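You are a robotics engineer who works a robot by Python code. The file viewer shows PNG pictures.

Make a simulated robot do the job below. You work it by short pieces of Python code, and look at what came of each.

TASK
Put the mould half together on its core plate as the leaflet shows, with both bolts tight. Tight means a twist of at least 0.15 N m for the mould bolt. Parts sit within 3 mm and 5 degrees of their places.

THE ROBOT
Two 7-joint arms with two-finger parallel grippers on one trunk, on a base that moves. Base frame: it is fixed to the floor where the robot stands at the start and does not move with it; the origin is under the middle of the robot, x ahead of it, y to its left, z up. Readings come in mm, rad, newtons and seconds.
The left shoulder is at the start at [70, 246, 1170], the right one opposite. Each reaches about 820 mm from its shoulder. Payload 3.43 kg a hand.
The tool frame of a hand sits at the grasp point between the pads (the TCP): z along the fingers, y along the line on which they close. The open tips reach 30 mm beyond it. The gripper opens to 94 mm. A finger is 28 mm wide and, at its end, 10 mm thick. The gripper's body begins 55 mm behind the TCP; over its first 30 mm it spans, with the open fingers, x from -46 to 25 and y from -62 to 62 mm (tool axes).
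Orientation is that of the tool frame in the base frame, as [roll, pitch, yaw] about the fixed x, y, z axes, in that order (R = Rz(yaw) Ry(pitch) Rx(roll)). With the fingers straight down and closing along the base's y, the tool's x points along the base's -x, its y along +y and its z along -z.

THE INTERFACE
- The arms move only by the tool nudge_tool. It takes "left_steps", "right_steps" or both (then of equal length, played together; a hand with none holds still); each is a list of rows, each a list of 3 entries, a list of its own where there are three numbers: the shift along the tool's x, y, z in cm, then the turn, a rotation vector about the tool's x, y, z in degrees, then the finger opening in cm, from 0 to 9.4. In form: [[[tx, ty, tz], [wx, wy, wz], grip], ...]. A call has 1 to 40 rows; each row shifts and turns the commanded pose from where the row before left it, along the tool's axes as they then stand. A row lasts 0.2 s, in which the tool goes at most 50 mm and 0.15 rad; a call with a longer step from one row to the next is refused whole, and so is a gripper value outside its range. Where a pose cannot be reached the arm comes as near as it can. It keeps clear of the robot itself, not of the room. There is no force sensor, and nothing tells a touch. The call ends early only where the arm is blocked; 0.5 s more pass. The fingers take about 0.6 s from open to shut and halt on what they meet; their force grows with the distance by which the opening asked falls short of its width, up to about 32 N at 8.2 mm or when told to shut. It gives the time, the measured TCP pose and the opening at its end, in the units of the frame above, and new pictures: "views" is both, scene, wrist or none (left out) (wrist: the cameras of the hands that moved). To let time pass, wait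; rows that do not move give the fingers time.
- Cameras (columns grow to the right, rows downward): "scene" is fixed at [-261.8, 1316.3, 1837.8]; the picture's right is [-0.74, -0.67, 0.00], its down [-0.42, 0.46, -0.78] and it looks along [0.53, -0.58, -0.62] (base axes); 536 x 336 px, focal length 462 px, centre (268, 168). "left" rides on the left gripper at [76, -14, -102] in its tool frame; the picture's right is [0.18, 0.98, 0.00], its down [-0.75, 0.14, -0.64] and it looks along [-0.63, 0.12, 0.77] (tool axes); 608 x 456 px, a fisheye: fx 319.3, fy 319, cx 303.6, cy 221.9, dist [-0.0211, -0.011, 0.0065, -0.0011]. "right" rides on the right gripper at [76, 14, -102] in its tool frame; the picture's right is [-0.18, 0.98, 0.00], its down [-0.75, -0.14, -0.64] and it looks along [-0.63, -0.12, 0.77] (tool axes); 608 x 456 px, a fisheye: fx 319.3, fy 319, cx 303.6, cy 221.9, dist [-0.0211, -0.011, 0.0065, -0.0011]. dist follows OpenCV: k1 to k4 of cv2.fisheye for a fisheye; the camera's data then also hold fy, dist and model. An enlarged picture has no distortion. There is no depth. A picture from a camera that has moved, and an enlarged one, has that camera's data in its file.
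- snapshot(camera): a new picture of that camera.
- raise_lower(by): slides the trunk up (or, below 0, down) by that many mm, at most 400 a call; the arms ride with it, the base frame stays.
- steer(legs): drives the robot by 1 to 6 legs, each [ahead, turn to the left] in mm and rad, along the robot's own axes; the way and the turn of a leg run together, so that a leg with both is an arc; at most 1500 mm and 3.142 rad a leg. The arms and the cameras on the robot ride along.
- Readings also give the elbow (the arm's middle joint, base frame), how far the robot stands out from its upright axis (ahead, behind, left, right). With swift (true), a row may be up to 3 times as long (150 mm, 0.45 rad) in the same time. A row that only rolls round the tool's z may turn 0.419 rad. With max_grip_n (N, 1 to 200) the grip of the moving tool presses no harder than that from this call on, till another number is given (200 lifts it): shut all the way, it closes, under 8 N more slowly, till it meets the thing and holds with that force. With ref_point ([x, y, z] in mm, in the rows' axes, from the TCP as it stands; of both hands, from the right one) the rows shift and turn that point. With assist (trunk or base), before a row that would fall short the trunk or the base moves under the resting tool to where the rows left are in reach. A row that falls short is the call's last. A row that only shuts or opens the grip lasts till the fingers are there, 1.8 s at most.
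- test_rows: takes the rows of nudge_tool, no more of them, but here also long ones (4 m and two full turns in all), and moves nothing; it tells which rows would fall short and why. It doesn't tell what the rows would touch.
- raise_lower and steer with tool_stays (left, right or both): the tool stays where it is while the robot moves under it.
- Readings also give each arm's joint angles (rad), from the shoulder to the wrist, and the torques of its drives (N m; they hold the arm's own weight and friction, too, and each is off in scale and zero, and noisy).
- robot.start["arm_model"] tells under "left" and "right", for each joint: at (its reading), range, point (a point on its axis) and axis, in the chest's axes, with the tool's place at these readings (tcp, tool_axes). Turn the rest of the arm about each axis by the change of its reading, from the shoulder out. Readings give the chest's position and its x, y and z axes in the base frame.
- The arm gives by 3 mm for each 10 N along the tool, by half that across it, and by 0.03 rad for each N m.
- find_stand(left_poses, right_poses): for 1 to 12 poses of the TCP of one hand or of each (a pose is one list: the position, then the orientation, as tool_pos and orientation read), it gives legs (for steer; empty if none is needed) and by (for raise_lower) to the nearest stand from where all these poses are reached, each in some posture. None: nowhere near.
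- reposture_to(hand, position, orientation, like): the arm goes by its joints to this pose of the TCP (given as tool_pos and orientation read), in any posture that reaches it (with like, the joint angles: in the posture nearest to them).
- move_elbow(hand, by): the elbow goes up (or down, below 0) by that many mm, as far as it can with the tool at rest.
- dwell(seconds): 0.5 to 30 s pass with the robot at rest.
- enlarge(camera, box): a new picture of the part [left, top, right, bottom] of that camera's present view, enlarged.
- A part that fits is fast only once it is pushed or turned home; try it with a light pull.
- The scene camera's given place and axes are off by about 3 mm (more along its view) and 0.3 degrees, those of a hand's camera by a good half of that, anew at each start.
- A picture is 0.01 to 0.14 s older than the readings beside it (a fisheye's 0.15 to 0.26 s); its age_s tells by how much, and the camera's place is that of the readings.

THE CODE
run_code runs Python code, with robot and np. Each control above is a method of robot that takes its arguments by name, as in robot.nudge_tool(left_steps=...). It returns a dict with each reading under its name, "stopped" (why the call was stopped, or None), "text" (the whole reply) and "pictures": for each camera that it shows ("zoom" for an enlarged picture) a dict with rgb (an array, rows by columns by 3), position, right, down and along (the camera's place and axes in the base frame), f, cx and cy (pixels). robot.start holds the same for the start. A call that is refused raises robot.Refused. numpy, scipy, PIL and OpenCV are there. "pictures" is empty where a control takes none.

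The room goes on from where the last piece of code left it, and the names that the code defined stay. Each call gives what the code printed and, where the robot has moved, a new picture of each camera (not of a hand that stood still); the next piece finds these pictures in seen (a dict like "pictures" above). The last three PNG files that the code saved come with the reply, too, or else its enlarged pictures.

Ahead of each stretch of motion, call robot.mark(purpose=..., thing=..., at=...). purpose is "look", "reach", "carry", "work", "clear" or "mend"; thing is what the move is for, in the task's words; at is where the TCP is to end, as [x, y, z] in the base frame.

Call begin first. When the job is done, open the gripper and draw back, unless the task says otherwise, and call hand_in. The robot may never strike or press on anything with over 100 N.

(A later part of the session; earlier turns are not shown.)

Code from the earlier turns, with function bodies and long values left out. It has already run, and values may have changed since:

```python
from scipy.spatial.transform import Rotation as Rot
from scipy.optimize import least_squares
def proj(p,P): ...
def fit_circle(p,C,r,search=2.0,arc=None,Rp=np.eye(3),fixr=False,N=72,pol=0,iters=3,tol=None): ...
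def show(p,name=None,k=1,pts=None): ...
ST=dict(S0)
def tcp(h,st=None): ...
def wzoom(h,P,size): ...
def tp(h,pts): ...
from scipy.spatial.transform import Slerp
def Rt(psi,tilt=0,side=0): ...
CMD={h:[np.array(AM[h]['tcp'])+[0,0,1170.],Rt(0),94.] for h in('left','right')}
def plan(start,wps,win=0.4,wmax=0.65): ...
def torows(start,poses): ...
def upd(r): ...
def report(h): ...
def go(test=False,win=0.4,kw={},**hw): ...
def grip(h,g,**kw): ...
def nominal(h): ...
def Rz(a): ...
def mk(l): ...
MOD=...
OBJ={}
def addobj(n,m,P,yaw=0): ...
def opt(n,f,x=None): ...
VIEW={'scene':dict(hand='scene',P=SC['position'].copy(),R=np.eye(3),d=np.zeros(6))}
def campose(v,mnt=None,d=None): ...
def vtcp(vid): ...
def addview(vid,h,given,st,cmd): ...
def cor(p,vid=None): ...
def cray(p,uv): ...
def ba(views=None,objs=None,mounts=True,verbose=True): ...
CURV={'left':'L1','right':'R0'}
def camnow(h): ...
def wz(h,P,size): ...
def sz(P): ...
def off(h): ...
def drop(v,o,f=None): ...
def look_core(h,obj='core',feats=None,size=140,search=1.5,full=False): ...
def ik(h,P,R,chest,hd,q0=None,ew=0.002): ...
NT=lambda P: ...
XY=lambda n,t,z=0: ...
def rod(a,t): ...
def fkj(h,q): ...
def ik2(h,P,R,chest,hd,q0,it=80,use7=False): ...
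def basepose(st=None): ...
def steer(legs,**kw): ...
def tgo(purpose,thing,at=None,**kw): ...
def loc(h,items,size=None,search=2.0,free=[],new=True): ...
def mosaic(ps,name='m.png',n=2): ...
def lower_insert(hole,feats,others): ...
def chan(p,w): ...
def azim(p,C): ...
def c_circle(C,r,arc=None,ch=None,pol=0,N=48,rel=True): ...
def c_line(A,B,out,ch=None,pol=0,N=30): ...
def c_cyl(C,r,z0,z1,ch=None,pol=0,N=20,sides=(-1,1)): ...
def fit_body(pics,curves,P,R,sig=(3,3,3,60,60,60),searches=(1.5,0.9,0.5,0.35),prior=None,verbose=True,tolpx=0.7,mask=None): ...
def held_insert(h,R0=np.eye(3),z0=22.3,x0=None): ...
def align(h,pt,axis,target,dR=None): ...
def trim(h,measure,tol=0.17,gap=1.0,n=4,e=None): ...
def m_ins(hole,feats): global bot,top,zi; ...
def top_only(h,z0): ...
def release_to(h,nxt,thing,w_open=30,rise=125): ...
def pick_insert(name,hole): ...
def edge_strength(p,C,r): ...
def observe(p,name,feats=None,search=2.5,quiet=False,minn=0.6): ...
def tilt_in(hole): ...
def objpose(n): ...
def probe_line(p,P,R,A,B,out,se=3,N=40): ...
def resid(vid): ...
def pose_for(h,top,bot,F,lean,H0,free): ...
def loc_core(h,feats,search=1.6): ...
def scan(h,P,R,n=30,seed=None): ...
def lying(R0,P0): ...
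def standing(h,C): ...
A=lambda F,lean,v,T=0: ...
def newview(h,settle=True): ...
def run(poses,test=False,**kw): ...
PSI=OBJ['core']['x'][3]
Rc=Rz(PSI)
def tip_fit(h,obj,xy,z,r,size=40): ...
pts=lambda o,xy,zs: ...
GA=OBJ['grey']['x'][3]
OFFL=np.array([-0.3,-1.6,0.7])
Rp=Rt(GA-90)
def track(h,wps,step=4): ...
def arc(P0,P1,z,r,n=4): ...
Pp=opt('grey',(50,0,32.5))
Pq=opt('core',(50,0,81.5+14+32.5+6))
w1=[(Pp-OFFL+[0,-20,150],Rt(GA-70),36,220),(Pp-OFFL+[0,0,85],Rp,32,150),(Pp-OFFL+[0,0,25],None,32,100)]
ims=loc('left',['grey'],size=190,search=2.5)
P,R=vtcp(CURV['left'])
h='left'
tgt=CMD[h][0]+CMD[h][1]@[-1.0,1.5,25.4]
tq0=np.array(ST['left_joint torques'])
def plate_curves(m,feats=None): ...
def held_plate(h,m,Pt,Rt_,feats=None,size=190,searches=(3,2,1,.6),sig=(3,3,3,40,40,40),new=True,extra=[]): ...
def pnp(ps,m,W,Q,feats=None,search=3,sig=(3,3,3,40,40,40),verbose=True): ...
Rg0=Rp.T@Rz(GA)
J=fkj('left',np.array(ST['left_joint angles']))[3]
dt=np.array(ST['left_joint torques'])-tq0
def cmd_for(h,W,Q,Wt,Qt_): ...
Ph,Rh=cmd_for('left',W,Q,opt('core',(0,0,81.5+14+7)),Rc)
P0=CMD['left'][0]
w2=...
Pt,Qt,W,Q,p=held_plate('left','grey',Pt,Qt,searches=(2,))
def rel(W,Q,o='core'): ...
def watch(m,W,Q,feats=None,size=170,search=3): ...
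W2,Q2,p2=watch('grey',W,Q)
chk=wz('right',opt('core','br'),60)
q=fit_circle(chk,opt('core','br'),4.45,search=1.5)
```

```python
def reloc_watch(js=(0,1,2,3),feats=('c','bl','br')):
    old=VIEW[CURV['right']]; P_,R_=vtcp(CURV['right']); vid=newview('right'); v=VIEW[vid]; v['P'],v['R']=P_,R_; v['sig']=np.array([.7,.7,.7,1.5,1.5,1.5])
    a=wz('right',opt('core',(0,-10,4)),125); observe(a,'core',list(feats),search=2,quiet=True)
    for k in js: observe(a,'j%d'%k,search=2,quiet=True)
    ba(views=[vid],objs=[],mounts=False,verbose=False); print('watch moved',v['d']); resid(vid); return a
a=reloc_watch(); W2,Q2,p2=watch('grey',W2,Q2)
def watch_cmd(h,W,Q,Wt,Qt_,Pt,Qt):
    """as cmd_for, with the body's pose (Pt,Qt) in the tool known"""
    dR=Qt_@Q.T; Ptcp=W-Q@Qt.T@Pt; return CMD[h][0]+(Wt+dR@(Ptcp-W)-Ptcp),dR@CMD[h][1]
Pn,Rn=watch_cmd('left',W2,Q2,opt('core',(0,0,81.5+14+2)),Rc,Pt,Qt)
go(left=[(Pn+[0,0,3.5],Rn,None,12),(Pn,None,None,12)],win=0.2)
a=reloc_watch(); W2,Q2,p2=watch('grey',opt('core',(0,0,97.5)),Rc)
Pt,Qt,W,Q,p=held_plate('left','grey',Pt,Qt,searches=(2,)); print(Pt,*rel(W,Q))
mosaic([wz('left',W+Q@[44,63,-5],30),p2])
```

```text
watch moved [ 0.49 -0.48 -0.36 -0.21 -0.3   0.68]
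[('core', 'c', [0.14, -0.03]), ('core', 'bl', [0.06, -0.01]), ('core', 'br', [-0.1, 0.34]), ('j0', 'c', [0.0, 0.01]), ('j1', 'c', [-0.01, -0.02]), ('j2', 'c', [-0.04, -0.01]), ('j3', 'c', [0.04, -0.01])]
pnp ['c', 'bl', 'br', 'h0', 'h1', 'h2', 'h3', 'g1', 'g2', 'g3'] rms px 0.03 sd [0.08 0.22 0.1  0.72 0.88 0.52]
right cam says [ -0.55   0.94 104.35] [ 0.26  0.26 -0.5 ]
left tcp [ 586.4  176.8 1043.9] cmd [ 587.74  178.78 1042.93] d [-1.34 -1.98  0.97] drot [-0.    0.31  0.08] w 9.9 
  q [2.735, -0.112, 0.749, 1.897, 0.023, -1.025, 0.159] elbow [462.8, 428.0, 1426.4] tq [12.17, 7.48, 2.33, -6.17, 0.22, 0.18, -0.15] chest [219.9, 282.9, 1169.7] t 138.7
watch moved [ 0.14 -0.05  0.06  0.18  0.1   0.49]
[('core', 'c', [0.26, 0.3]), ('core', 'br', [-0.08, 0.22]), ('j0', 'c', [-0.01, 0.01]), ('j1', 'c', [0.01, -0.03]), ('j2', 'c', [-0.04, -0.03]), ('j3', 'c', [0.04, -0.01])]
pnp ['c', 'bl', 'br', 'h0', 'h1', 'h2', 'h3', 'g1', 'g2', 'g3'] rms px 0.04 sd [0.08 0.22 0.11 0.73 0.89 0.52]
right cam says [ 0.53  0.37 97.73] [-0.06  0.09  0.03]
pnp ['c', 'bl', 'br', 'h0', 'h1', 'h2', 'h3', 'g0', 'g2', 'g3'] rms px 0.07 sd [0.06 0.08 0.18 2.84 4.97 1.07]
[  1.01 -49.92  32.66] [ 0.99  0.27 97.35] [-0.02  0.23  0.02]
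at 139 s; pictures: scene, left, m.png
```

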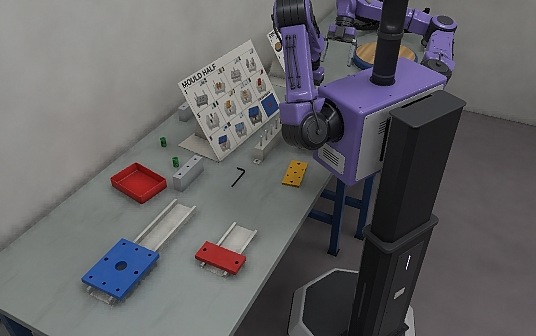

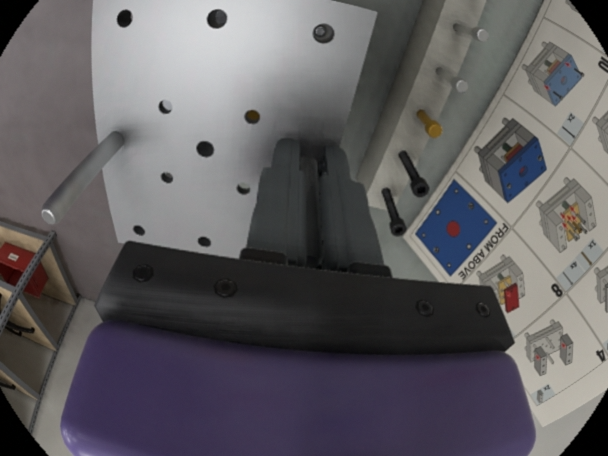

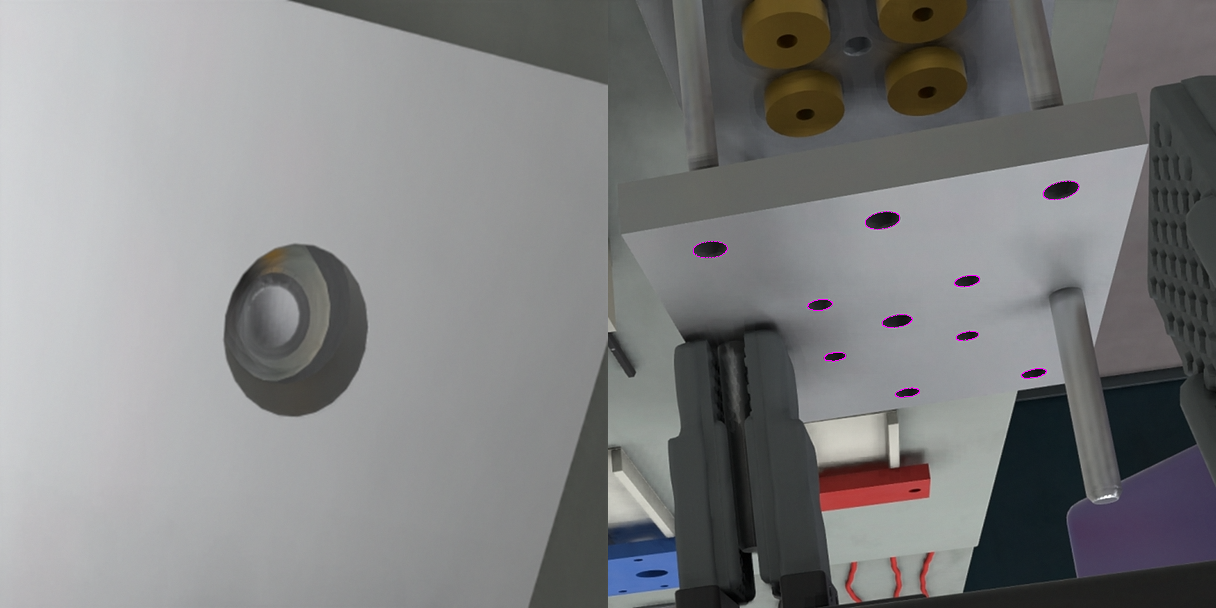

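```python
P0=CMD['left'][0]; d=Rc@[-0.3,-0.2,0]
go(left=[(P0+d+[0,0,-1.5],None,None,8),(P0+d+[0,0,-14],None,None,12)],win=0.2)
a=reloc_watch(js=(1,2),feats=('br',)); W2,Q2,p2=watch('grey',opt('core',(0,0,83.7)),Rc)
Pt,Qt,W,Q,p=held_plate('left','grey',Pt,Qt,searches=(2,)); print(Pt,*rel(W,Q))
mosaic([p,p2])
```

```text
left tcp [ 586.3  178.  1029.8] cmd [ 587.52  178.5  1028.93] d [-1.22 -0.5   0.87] drot [0.14 0.24 0.09] w 9.9 
  q [2.714, -0.131, 0.742, 1.904, 0.005, -0.983, 0.15] elbow [463.8, 417.2, 1417.4] tq [12.2, 7.55, 2.29, -5.97, 0.21, 0.06, -0.15] chest [219.7, 282.8, 1169.7] t 141.1
watch moved [ 0.02 -0.02 -0.08  0.13 -0.07 -0.09]
[('core', 'br', [0.01, 0.26]), ('j1', 'c', [0.02, -0.02]), ('j2', 'c', [-0.02, -0.01])]
pnp ['c', 'bl', 'br', 'h0', 'h1', 'h2', 'h3', 'g1', 'g2', 'g3'] rms px 0.03 sd [0.08 0.22 0.12 0.76 0.93 0.54]
right cam says [-0.27  0.26 83.86] [-0.07  0.04 -0.03]
pnp ['c', 'bl', 'br', 'h0', 'h1', 'h2', 'h3', 'g0', 'g2', 'g3'] rms px 0.09 sd [0.06 0.08 0.18 2.95 4.94 1.1 ]
[  1.06 -49.91  32.63] [-0.66  0.93 84.08] [ 0.05  0.34 -0.09]
at 142 s; pictures: scene, left, m.png
```

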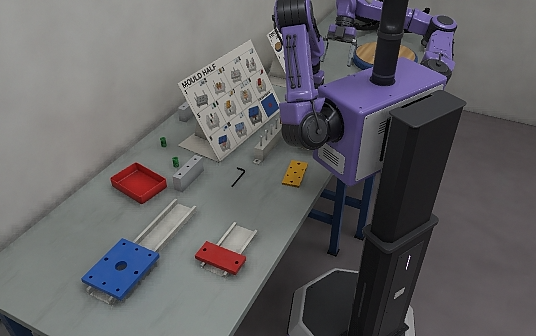

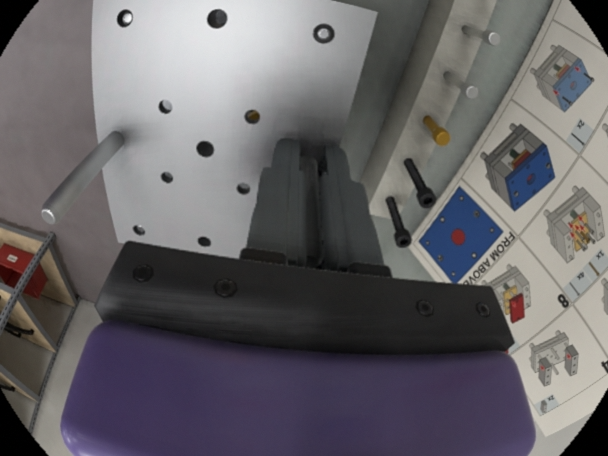

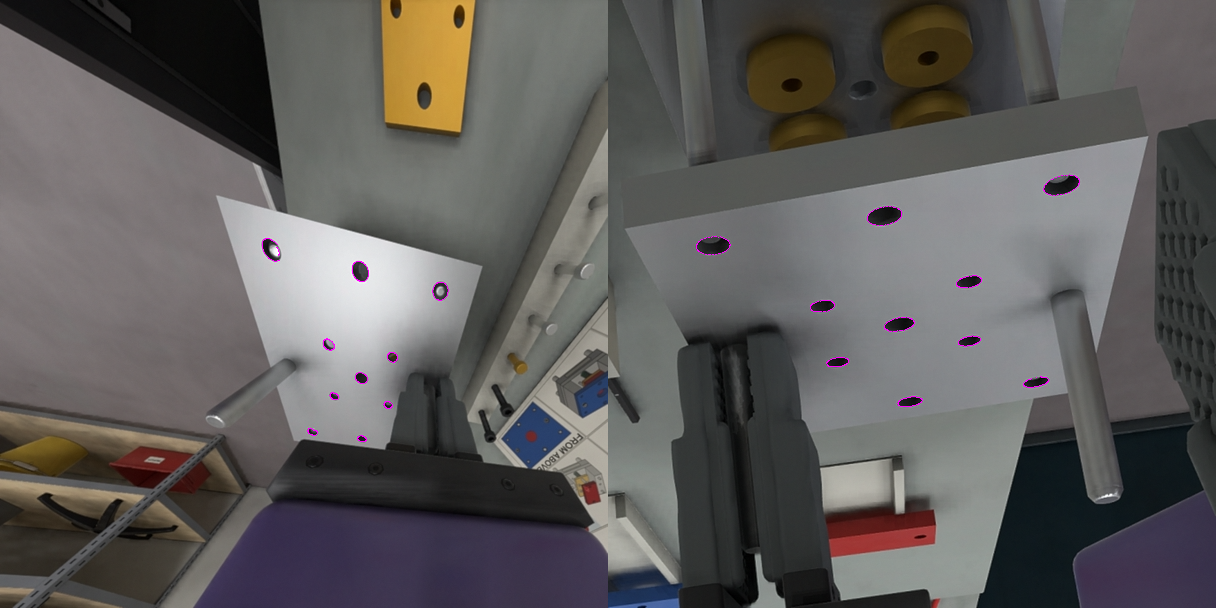

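```python
P0=CMD['left'][0]
go(left=[(P0+[0.1,-0.1,-55],None,None,45),(P0+[0.1,-0.1,-64],None,None,15)],win=0.4)
newview('left'); W2,Q2,p2=watch('grey',opt('core',(0,0,20.5)),Rc,search=3.5)
Pt,Qt,W,Q,p=held_plate('left','grey',Pt,Qt,searches=(2,),new=False); print(Pt,*rel(W,Q))
mosaic([p,p2])
```

```text
left tcp [588.1 175.9 965.8] cmd [587.62 178.4  964.93] d [ 0.48 -2.5   0.87] drot [0.11 0.17 0.2 ] w 9.9 
  q [2.597, -0.23, 0.686, 1.909, -0.072, -0.794, 0.11] elbow [479.4, 387.7, 1394.3] tq [13.07, 8.42, 2.24, -5.58, 0.16, 0.3, -0.15] chest [219.7, 283.1, 1169.7] t 144.3
pnp ['c', 'bl', 'br', 'h0', 'h1', 'h2', 'h3', 'g1', 'g2', 'g3'] rms px 0.07 sd [0.12 0.34 0.25 1.2  1.47 0.66]
right cam says [ 0.57 -0.65 18.84] [ 0.04  0.17 -0.04]
pnp ['c', 'bl', 'br', 'h0', 'h1', 'h2', 'h3', 'g0', 'g2', 'g3'] rms px 0.11 sd [0.07 0.1  0.21 3.68 5.73 1.42]
[  1.14 -49.87  32.49] [ 1.01 -0.2  19.81] [0.01 0.2  0.01]
at 145 s; pictures: scene, left, m.png
```

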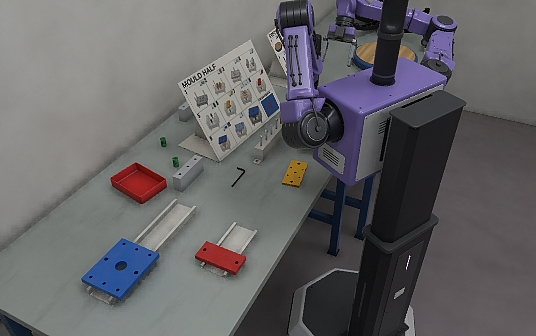

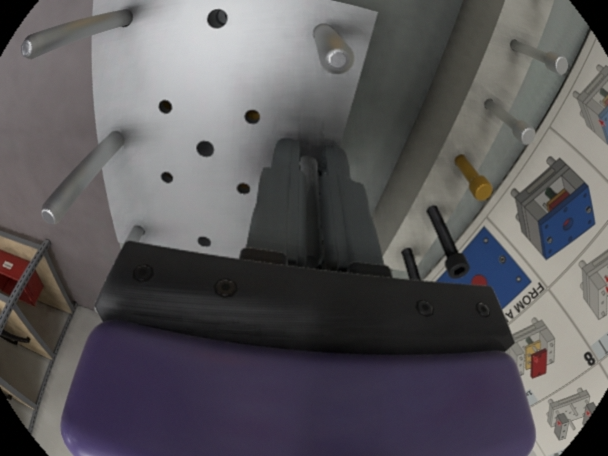

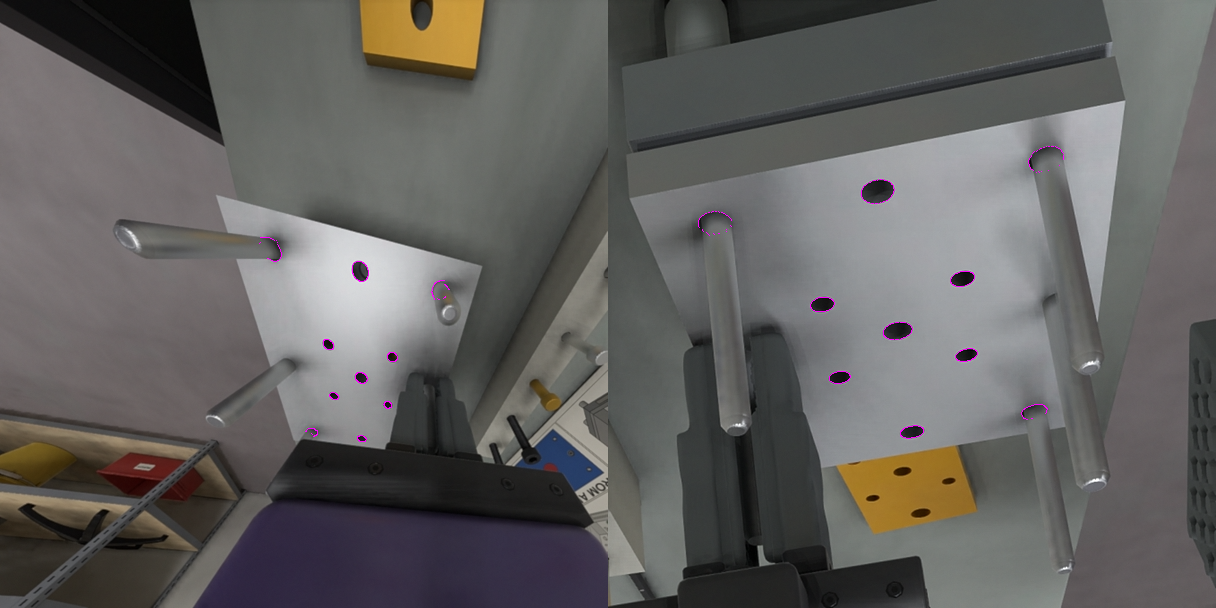

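```python
P0=CMD['left'][0]
go(left=[(P0+[-0.2,0.2,-8],None,None,12)],win=0.2)
newview('left'); W2,Q2,p2=watch('grey',opt('core',(0,0,14)),Rc,feats=['c','bl','br','h0','h1','h2','h3'],search=3)
e=wz('right',opt('core',(0,-78,0)),70)
mosaic([p2,e])
```

```text
left tcp [586.6 177.2 960.8] cmd [587.42 178.6  956.93] d [-0.82 -1.4   3.87] drot [0.15 0.05 0.2 ] w 9.9 
  q [2.588, -0.237, 0.681, 1.911, -0.079, -0.777, 0.106] elbow [483.9, 385.4, 1393.2] tq [11.99, 6.53, 1.72, -3.78, 0.04, 0.42, -0.14] chest [218.7, 284.0, 1169.5] t 145.9
pnp ['c', 'bl', 'br', 'h0', 'h1', 'h2', 'h3'] rms px 0.02 sd [0.18 0.54 0.4  1.67 2.17 0.79]
right cam says [ 0.84 -0.05 14.18] [ 0.01  0.03 -0.03]
at 146 s; pictures: scene, left, m.png
```

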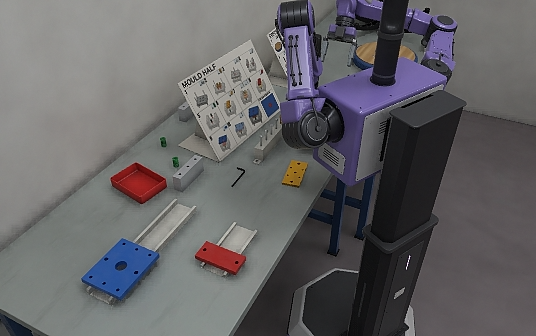

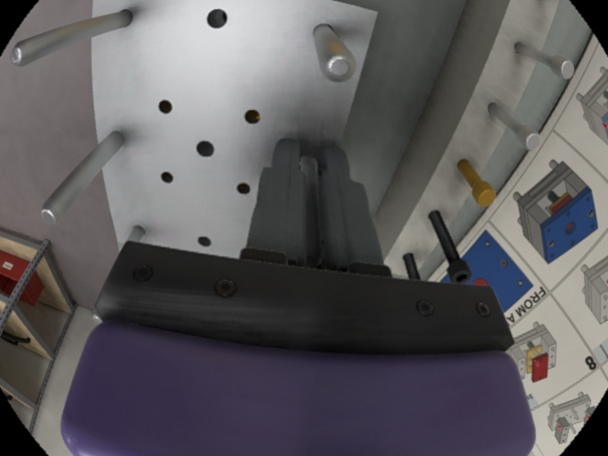

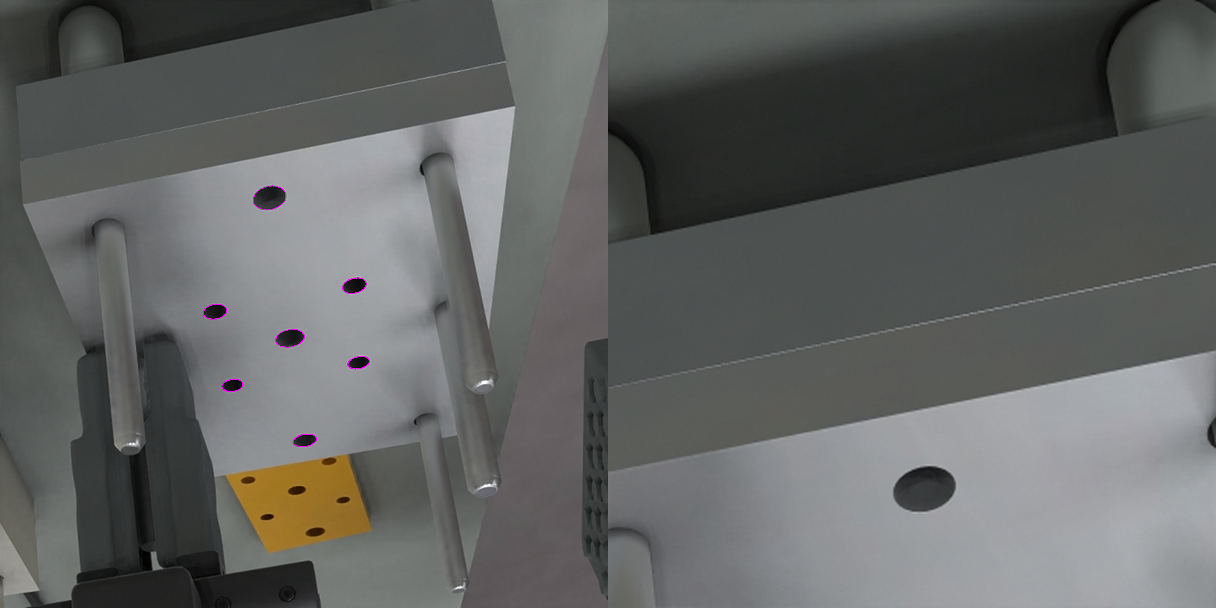

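```python
addobj('G','grey',opt('core',(0,0,14.15)),PSI); GH=['c','bl','br','h0','h1','h2','h3']
SA=OBJ['spA']['x'][3]; Ps=opt('spA',(0,0,2)); Rs=Rt(SA); P0=CMD['left'][0]
ar=arc(P0,Ps,1045,385,3)
w=[(None,None,26,50,0.4),(None,None,26,50,0.2),(P0+[0,0,80],None,30,150)]+[(a,None,45,230) for a in ar]+[(Ps-OFFL+[0,0,95],Rs,56,200),(Ps-OFFL+[0,0,38],None,56,120)]
robot.mark(purpose='clear',thing='support plate',at=(P0+[0,0,80]).tolist())
tgo('reach','spacer block',at=Ps,left=w)
ims=loc('left',['spA'],size=160,search=2.5); resid(CURV['left'])
SPC=[c_circle((x,0,0),4.3,N=30) for x in(-44,0,44)]+[c_line((-60,s*15,0),(60,s*15,0),(0,s,0),N=50) for s in(-1,1)]+[c_line((s*63,-13,0),(s*63,13,0),(s,0,0),N=15) for s in(-1,1)]
Wb,Qb=fit_body(ims,SPC,*objpose('spA'),sig=(2,2,2,3,3,20),searches=(1.2,.6,.4)); print(*rel(Wb,Qb,'spA'))
P,R=vtcp(CURV['left']); print('in tool',R.T@(Wb-P),np.degrees(Rot.from_matrix(Rt(0).T@Qb.T@R).as_rotvec()))
a=wz('right',opt('G','c'),150); observe(a,'G',GH); 
mosaic(ims+[a])
```

```text
21 rows: every row is in reach
left tcp [722.4 620.4 956.2] cmd [721.85 622.48 954.8 ] d [ 0.55 -2.08  1.4 ] drot [ 0.09 -0.13 -0.02] w 55.5 
  q [2.826, 0.674, -0.293, 1.967, -0.525, -0.892, -0.789] elbow [476.7, 671.5, 1370.6] tq [10.03, -8.0, 4.34, -3.34, 0.04, 0.01, -0.07] chest [219.1, 284.3, 1169.8] t 152.1
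L59 spA {'c': [-0.1, -0.3], 'f': [-0.1, -0.4], 'n': [-0.2, -0.2]} miss []
cost 0.0 n 12 rms mm 0.003 bad []
 view L59 [ 0.22  0.11 -0.39 -0.01 -0.    0.16] true-cmd [ 1.03 -2.01  0.96] [ 0.1  -0.1   0.02]
[('spA', 'c', [0.0, -0.0]), ('spA', 'f', [-0.01, 0.0]), ('spA', 'n', [0.0, 0.0])]
fit n 220 inl 1.0 rms px 0.1 sd [0.03 0.04 0.12 1.8  2.85 0.61]
[ 0.01 -0.25  0.51] [ 0.02  0.03 -0.01]
in tool [ 0.69 -1.5  39.75] [-0.1   0.04 -0.03]
R55 G {'c': [0.7, -0.1], 'bl': [0.6, -0.0], 'br': [0.7, -0.2], 'h0': [0.7, -0.0], 'h1': [0.7, -0.1], 'h2': [0.7, -0.1], 'h3': [0.7, -0.1]} miss []
at 153 s; pictures: scene, left, m.png
```

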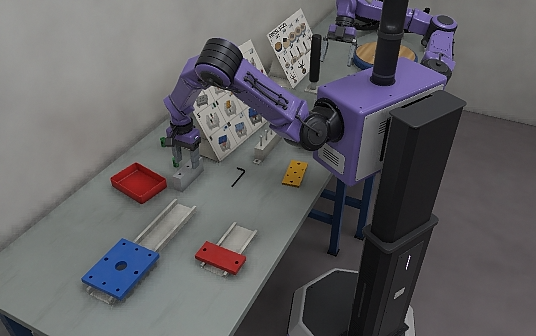

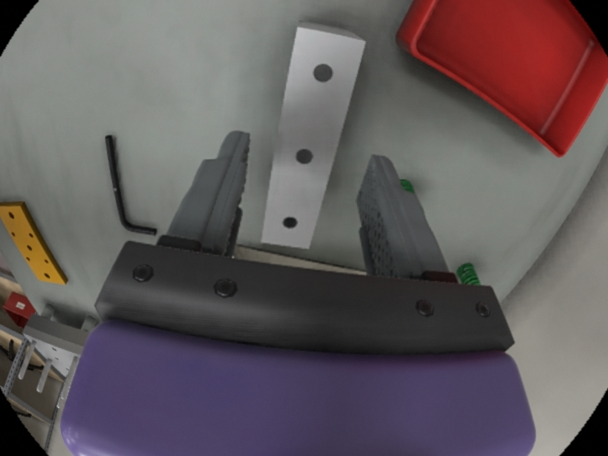

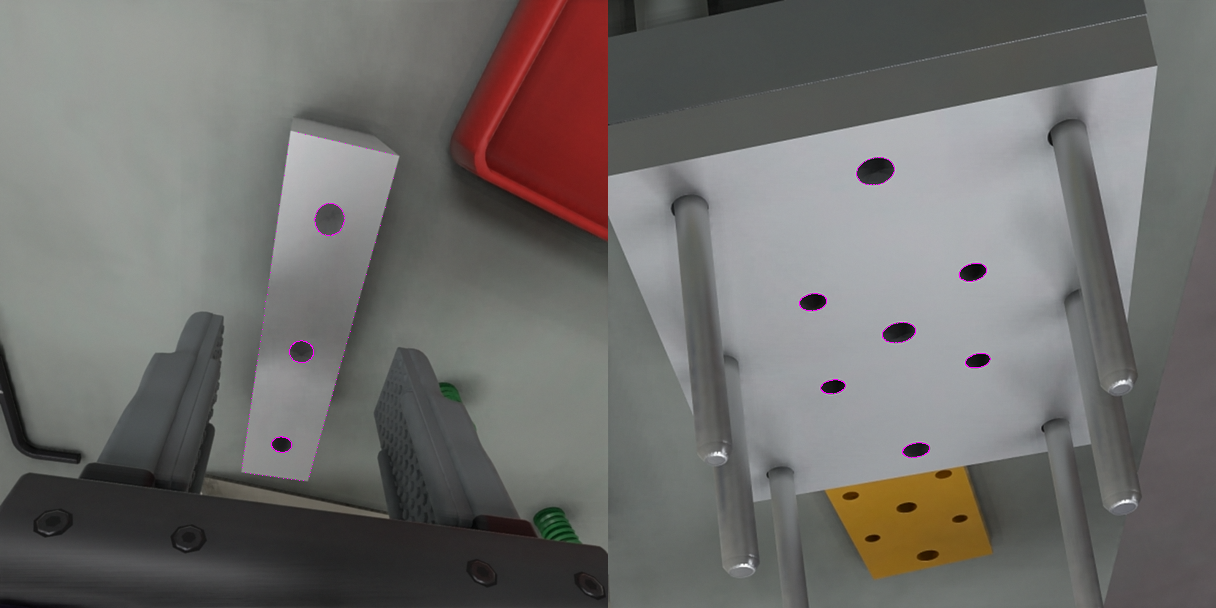

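```python
h='left'; tgt=CMD[h][0]+CMD[h][1]@[0.6,-1.5,35.7]
go(left=[(tgt-CMD[h][1]@[0,0,22],None,48,70),(tgt,None,42,60),(None,None,15,50,0.4),(None,None,15,50,0.4)])
assert 27<ST['left_width']<31
def carry_spacer(side,n=3,r=385):
    P0=CMD['left'][0]; Ph=opt('core',(0,side*63,81.5+56+6+4))-np.array([-0.8,-1.5,0.3]); Rh=Rt(PSI-180)
    ar=arc(P0,Ph,1078,r,n); sl=Slerp([0,1],Rot.from_matrix([CMD['left'][1],Rh]))
    w=[(P0+[0,0,70],None,None,130)]+[(a,sl((i+1)/(n+1)).as_matrix(),None,190) for i,a in enumerate(ar)]+[(Ph+[0,2,16],Rh,None,160),(Ph+[0,0,5],None,None,60),(Ph,None,None,20)]
    tgo('carry','spacer block',at=Ph-[0,0,73],left=w,win=0.5)
carry_spacer(1)
def reloc_G(feats=GH,o='G'):
    P_,R_=vtcp(CURV['right']); vid=newview('right'); v=VIEW[vid]; v['P'],v['R']=P_,R_; v['sig']=np.array([1,1,1,1.5,1.5,1.5])
    a=wz('right',opt(o,'c'),150); observe(a,o,feats,search=2,quiet=True)
    ba(views=[vid],objs=[],mounts=False,verbose=False); print('watch moved',v['d']); resid(vid); return a
SPB=[c_circle((x,0,0),4.3,N=30) for x in(-44,0,44)]+[c_line((-61,s*15,0),(61,s*15,0),(0,s,0),N=50) for s in(-1,1)]+[c_line((s*63,-13,0),(s*63,13,0),(s,0,0),N=15) for s in(-1,1)]
SPSIDE=[c_line((-61,-15,-56),(61,-15,-56),(0,0,-1),N=50)]+[c_line((s*63,-15,-2),(s*63,-15,-54),(s,0,0),N=30) for s in(-1,1)]
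def spacer_pose(Pt=np.array([0,0,4.])):
    a=reloc_G(); newview('left'); P,R=vtcp(CURV['left'])
    g=wz('left',opt('G','c'),170); observe(g,'G',GH,search=2.5,quiet=True); ba(views=[CURV['left']],objs=[],mounts=False,verbose=False); resid(CURV['left']); P,R=vtcp(CURV['left'])
    W=P+R@Pt; Q=R@Rt(180).T
    pl=wz('left',W+Q@[20,0,0],130); W1,Q1=fit_body([pl],SPB,W,Q,sig=(2,1,2,10,10,10),searches=(2,1,.6,.4)); print('left cam',*rel(W1,Q1,'G'),'in tool',R.T@(W1-P))
    pr=wz('right',W-[0,0,28],160); W2,Q2=fit_body([pr],SPB+SPSIDE,W1,Q1,sig=(2,2,2,10,10,10),searches=(1.5,1,.6,.4)); print('right cam',*rel(W2,Q2,'G'))
    mosaic([g,pl,pr],n=3); return W1,Q1,W2,Q2
W1,Q1,W2,Q2=spacer_pose()
```

```text
left tcp [720.1 620.3 926.9] cmd [720.24 622.66 919.1 ] d [-0.14 -2.36  7.8 ] drot [ 0.09 -0.13 -0.02] w 29.8 
  q [2.733, 0.693, -0.279, 1.955, -0.578, -0.808, -0.798] elbow [497.7, 667.5, 1356.5] tq [5.56, -4.07, 1.79, 0.17, 0.28, 0.17, -0.31] chest [217.3, 282.5, 1170.7] t 154.4
23 rows: every row is in reach
left tcp [ 521.   219.2 1062.4] cmd [ 520.2   222.23 1061.17] d [ 0.8  -3.03  1.23] drot [ 0.09 -0.15 -0.04] w 29.8 
  q [2.738, 0.166, 0.958, 2.162, -0.234, -1.103, -1.061] elbow [471.8, 501.1, 1430.8] tq [9.81, 4.99, 3.82, -5.44, -0.1, 0.13, -0.14] chest [219.7, 284.5, 1170.1] t 159.4
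watch moved [-0.44  0.14 -0.19 -0.47  0.16 -0.31]
[('G', 'c', [-0.01, 0.01]), ('G', 'bl', [-0.02, 0.03]), ('G', 'br', [0.01, -0.01]), ('G', 'h0', [-0.0, 0.02]), ('G', 'h1', [0.0, -0.0]), ('G', 'h2', [0.01, -0.02]), ('G', 'h3', [0.01, -0.01])]
[('G', 'c', [0.0, -0.0]), ('G', 'br', [0.0, 0.0]), ('G', 'h1', [-0.01, 0.01]), ('G', 'h2', [0.01, -0.01])]
fit n 168 inl 0.71 rms px 0.69 sd [0.05 0.06 0.17 8.77 3.98 1.18]
left cam [  1.34  62.49 128.75] [ 0.65  1.59 -0.34] in tool [ 0.51 -1.21  6.17]
fit n 154 inl 0.73 rms px 0.83 sd [0.09 0.25 0.1  4.09 2.46 7.55]
right cam [  1.84  61.35 129.79] [-0.39  0.96 -1.83]
at 160 s; pictures: scene, left, m.png
```

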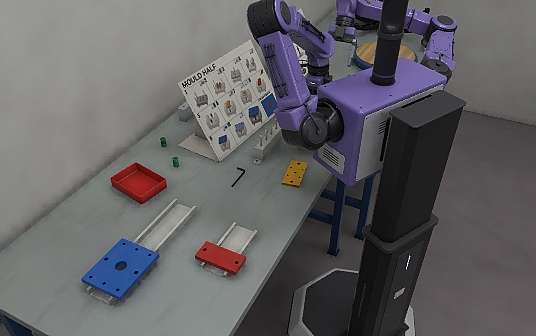

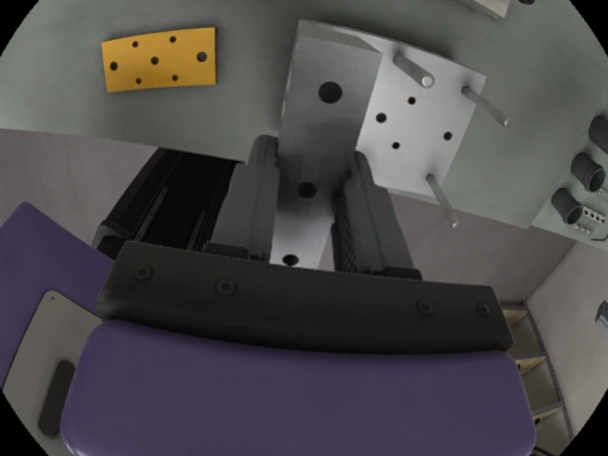

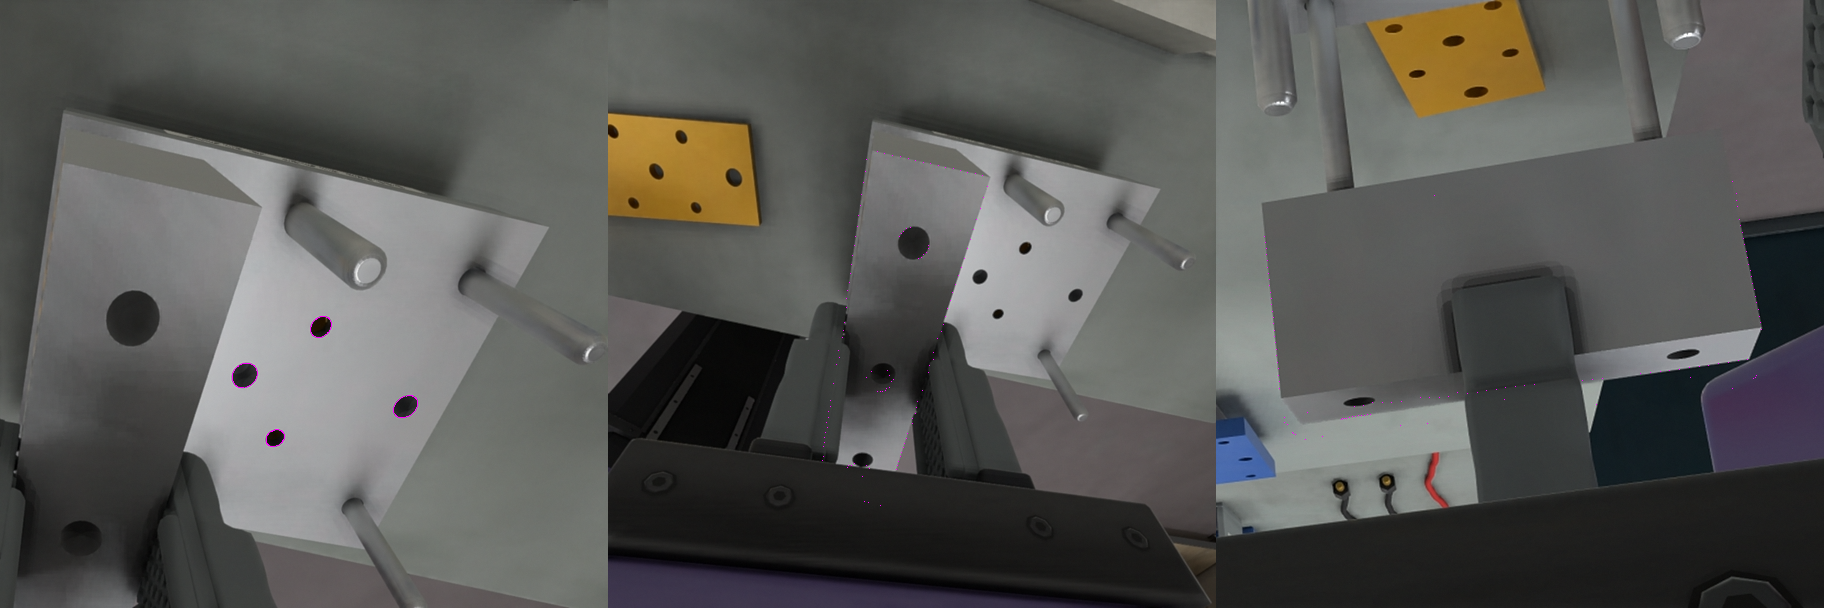

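```python
SPB=[c_circle((x,0,0),4.3,N=30) for x in(-44,0,44)]+[c_line((a,s*15,0),(b,s*15,0),(0,s,0),N=25) for s in(-1,1) for a,b in((25,61),(-61,-25))]+[c_line((s*63,-13,0),(s*63,13,0),(s,0,0),N=15) for s in(-1,1)]
def tool_mask(h):
    P,R=vtcp(CURV[h])
    def m(p,W):
        if p.get('hand')!=h: return np.ones(len(W),bool)
        c=(p['position']-P)@R; X=(W-P)@R; t=(-55-c[2])/(X[:,2]-c[2]); x=c[0]+t*(X[:,0]-c[0]); return x>26.5
    return m
def spacer_pose(Pt,new=True,use_right=True,gf=GH):
    if new:
        if use_right: a=reloc_G()
        newview('left')
        g=wz('left',opt('G','c'),170); observe(g,'G',gf,search=2.5,quiet=True); ba(views=[CURV['left']],objs=[],mounts=False,verbose=False); resid(CURV['left'])
    P,R=vtcp(CURV['left']); W=P+R@Pt; Q=R@Rt(180).T
    pl=wz('left',W+Q@[20,0,0],130); W1,Q1=fit_body([pl],SPB,W,Q,sig=(2,1,2,10,10,10),searches=(2,1,.6,.4),mask=tool_mask('left')); print('left cam',*rel(W1,Q1,'G'),'in tool',R.T@(W1-P))
    if not use_right: mosaic([pl]); return W1,Q1,W1,Q1
    pr=wz('right',W-[0,0,28],160); W2,Q2=fit_body([pr],SPB+SPSIDE,W1,Q1,sig=(2,2,2,10,10,10),searches=(1.5,1,.6,.4)); print('right cam',*rel(W2,Q2,'G'))
    mosaic([pl,pr]); return W1,Q1,W2,Q2
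W1,Q1,W2,Q2=spacer_pose(np.array([0,0,10.]),new=False)
```

```text
fit n 155 inl 0.97 rms px 0.34 sd [0.04 0.04 0.11 7.65 2.86 0.87]
left cam [  0.96  61.27 123.73] [ 0.19 -0.03 -0.  ] in tool [ 0.11  0.01 11.19]
fit n 314 inl 0.97 rms px 0.58 sd [0.05 0.12 0.04 1.3  0.93 3.27]
right cam [  1.18  61.23 123.71] [ 0.28 -0.17  0.03]
at 160 s; pictures: m.png
```

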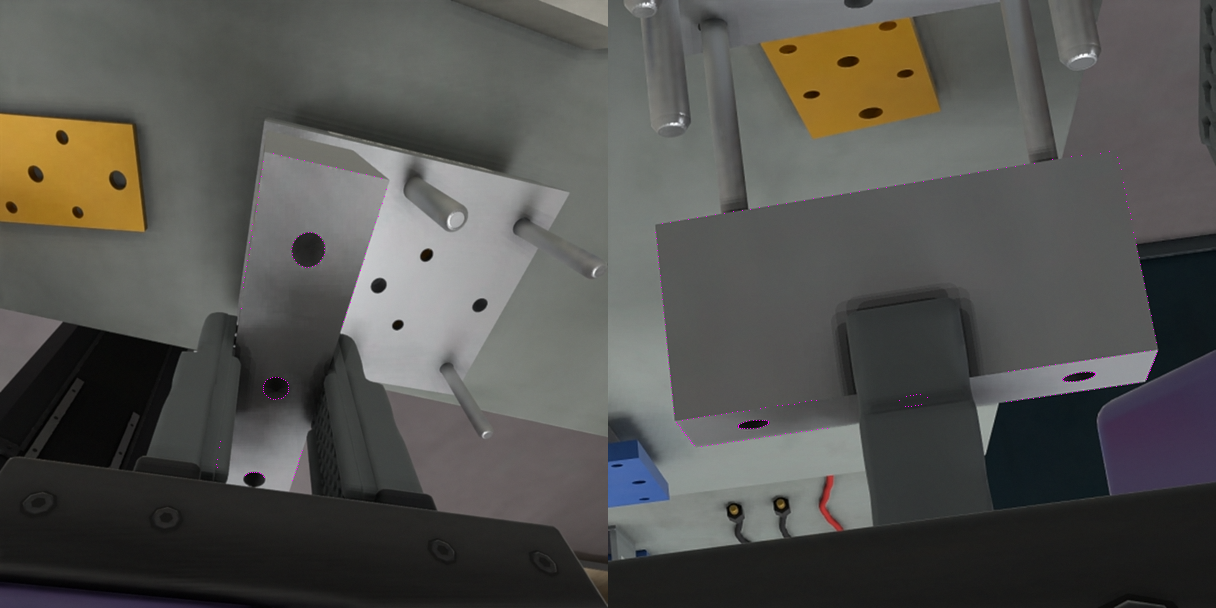

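```python
P0=CMD['left'][0]; d=Rc@[-1.05,1.55,0]
go(left=[(P0+d*0.5+[0,0,1.2],None,None,8),(P0+d+[0,0,0.6],None,None,6)],win=0.2)
W1,Q1,W2,Q2=spacer_pose(np.array([0.1,0,11.2]))
def sp_err(W1,Q1,W2,Q2,side):
    b=((W1-56*Q1[:,2])+(W2-56*Q2[:,2]))/2; e=Rc.T@(opt('G',(0,side*63,0))-b); print('bottom err',e); return e
e=sp_err(W1,Q1,W2,Q2,1)
if np.hypot(*e[:2])<1.1:
    P0=CMD['left'][0]; d=Rc@(e*[.7,.7,0])
    go(left=[(P0+d+[0,0,-2],None,None,8),(P0+d+[0,0,-10],None,None,12)],win=0.2)
    W1,Q1,W2,Q2=spacer_pose(np.array([0.1,0,11.2])); e=sp_err(W1,Q1,W2,Q2,1)
```

```text
left tcp [ 519.6  220.9 1063.5] cmd [ 518.72  223.37 1061.77] d [ 0.88 -2.47  1.73] drot [ 0.09 -0.15 -0.04] w 29.8 
  q [2.744, 0.169, 0.96, 2.169, -0.234, -1.101, -1.059] elbow [474.6, 501.6, 1432.8] tq [10.55, 5.62, 3.84, -5.38, -0.02, 0.01, -0.11] chest [219.7, 284.7, 1170.1] t 160.8
watch moved [-0.01 -0.22  0.08  0.19  0.1  -0.02]
[('G', 'c', [-0.0, 0.01]), ('G', 'bl', [-0.0, -0.03]), ('G', 'br', [-0.0, 0.01]), ('G', 'h0', [0.0, 0.01]), ('G', 'h1', [0.0, -0.0]), ('G', 'h2', [0.0, 0.0]), ('G', 'h3', [0.0, -0.01])]
[('G', 'c', [0.01, 0.01]), ('G', 'br', [-0.01, -0.02]), ('G', 'h1', [-0.01, 0.0]), ('G', 'h2', [0.01, 0.0])]
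fit n 155 inl 1.0 rms px 0.32 sd [0.04 0.04 0.11 7.7  2.77 0.86]
left cam [ -0.2   63.15 124.46] [ 0.09 -0.39  0.1 ] in tool [ 0.2  -0.05 10.95]
fit n 319 inl 0.97 rms px 0.59 sd [0.05 0.12 0.04 1.29 0.93 3.29]
right cam [ -0.27  62.47 124.54] [ 0.31 -0.2  -0.04]
bottom err [ -0.05  -0.01 -68.51]
left tcp [ 518.3  220.5 1053.4] cmd [ 518.69  223.35 1051.77] d [-0.39 -2.85  1.63] drot [ 0.09 -0.15 -0.04] w 29.8 
  q [2.73, 0.152, 0.951, 2.176, -0.257, -1.066, -1.061] elbow [476.2, 493.1, 1431.0] tq [10.45, 5.43, 4.0, -5.33, -0.01, 0.03, -0.1] chest [219.8, 284.6, 1170.1] t 162.8
watch moved [-0.04 -0.    0.03  0.05  0.04  0.04]
[('G', 'c', [0.0, -0.01]), ('G', 'bl', [-0.01, -0.01]), ('G', 'br', [0.0, -0.0]), ('G', 'h0', [0.01, 0.01]), ('G', 'h1', [-0.01, 0.0]), ('G', 'h2', [-0.0, 0.0]), ('G', 'h3', [0.0, 0.01])]
[('G', 'c', [0.0, -0.0]), ('G', 'br', [0.0, -0.02]), ('G', 'h1', [-0.01, 0.02]), ('G', 'h2', [0.0, -0.0])]
fit n 156 inl 1.0 rms px 0.47 sd [0.05 0.05 0.12 7.86 3.05 0.94]
left cam [ -0.38  62.64 114.51] [-0.07 -0.58  0.18] in tool [ 0.26 -0.1  10.77]
fit n 321 inl 0.96 rms px 0.57 sd [0.05 0.13 0.04 1.31 0.97 3.16]
right cam [ -0.55  61.87 114.54] [ 0.29 -0.18 -0.03]
bottom err [  0.09   0.64 -58.53]
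at 163 s; pictures: scene, left, m.png
```

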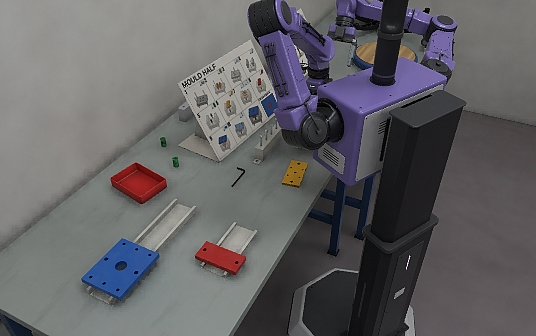

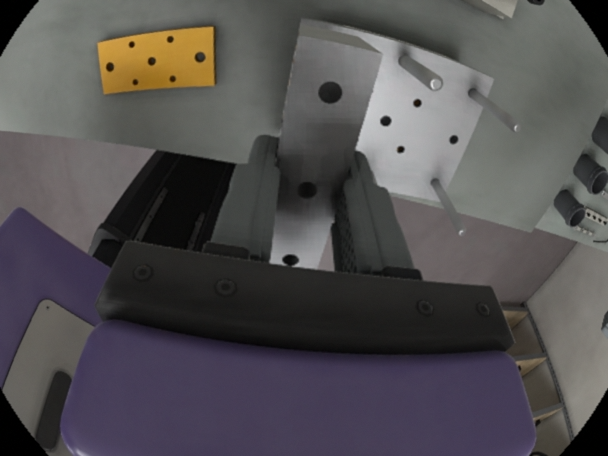

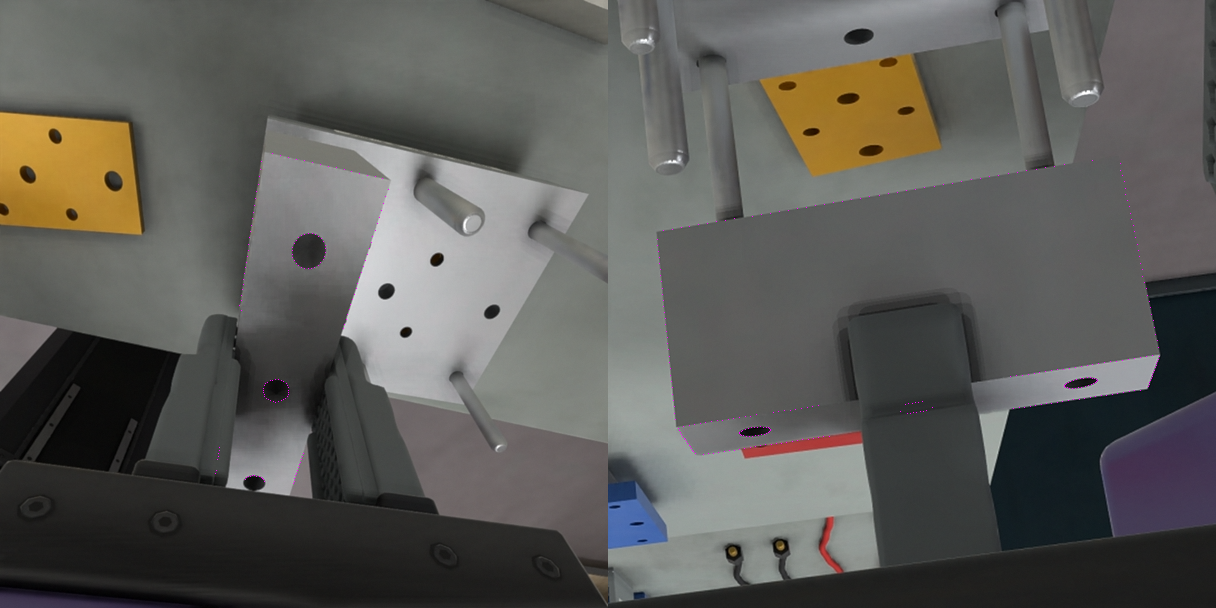

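```python
P0=CMD['left'][0]; d=Rc@[0.1,0.4,0]
go(left=[(P0+d+[0,0,-10],None,None,30),(P0+d+[0,0,-52],None,None,45),(P0+d+[0,0,-59.8],None,None,15)])
W1,Q1,W2,Q2=spacer_pose(np.array([0.1,0,10.9])); e=sp_err(W1,Q1,W2,Q2,1)
```

```text
left tcp [519.5 222.2 996.5] cmd [518.66 223.76 991.97] d [ 0.84 -1.56  4.53] drot [-0.2  -0.06 -0.1 ] w 29.8 
  q [2.646, 0.049, 0.883, 2.21, -0.401, -0.857, -1.07] elbow [492.4, 462.2, 1417.5] tq [9.89, 3.14, 3.23, -2.85, 0.14, -0.12, 0.06] chest [219.7, 284.7, 1170.3] t 165.7
watch moved [-0.14  0.08 -0.21 -0.17 -0.11 -0.04]
[('G', 'c', [-0.01, 0.01]), ('G', 'br', [0.01, -0.01]), ('G', 'h0', [0.0, -0.01]), ('G', 'h1', [0.01, -0.01]), ('G', 'h2', [-0.0, -0.0]), ('G', 'h3', [-0.01, 0.01])]
[('G', 'c', [-0.0, -0.0]), ('G', 'br', [0.0, -0.01]), ('G', 'h0', [0.0, 0.01]), ('G', 'h1', [-0.01, 0.0]), ('G', 'h2', [0.01, -0.01])]
fit n 154 inl 0.92 rms px 0.45 sd [0.04 0.04 0.11 7.89 2.94 0.87]
left cam [-0.24 63.16 56.57] [-0.34 -0.35  0.13] in tool [ 0.23 -0.06 11.07]
fit n 306 inl 0.91 rms px 0.6 sd [0.06 0.13 0.07 1.43 1.44 3.04]
right cam [-0.12 62.36 56.57] [-0.41 -0.02 -0.05]
bottom err [-0.    0.6  -0.57]
at 166 s; pictures: scene, left, m.png
```

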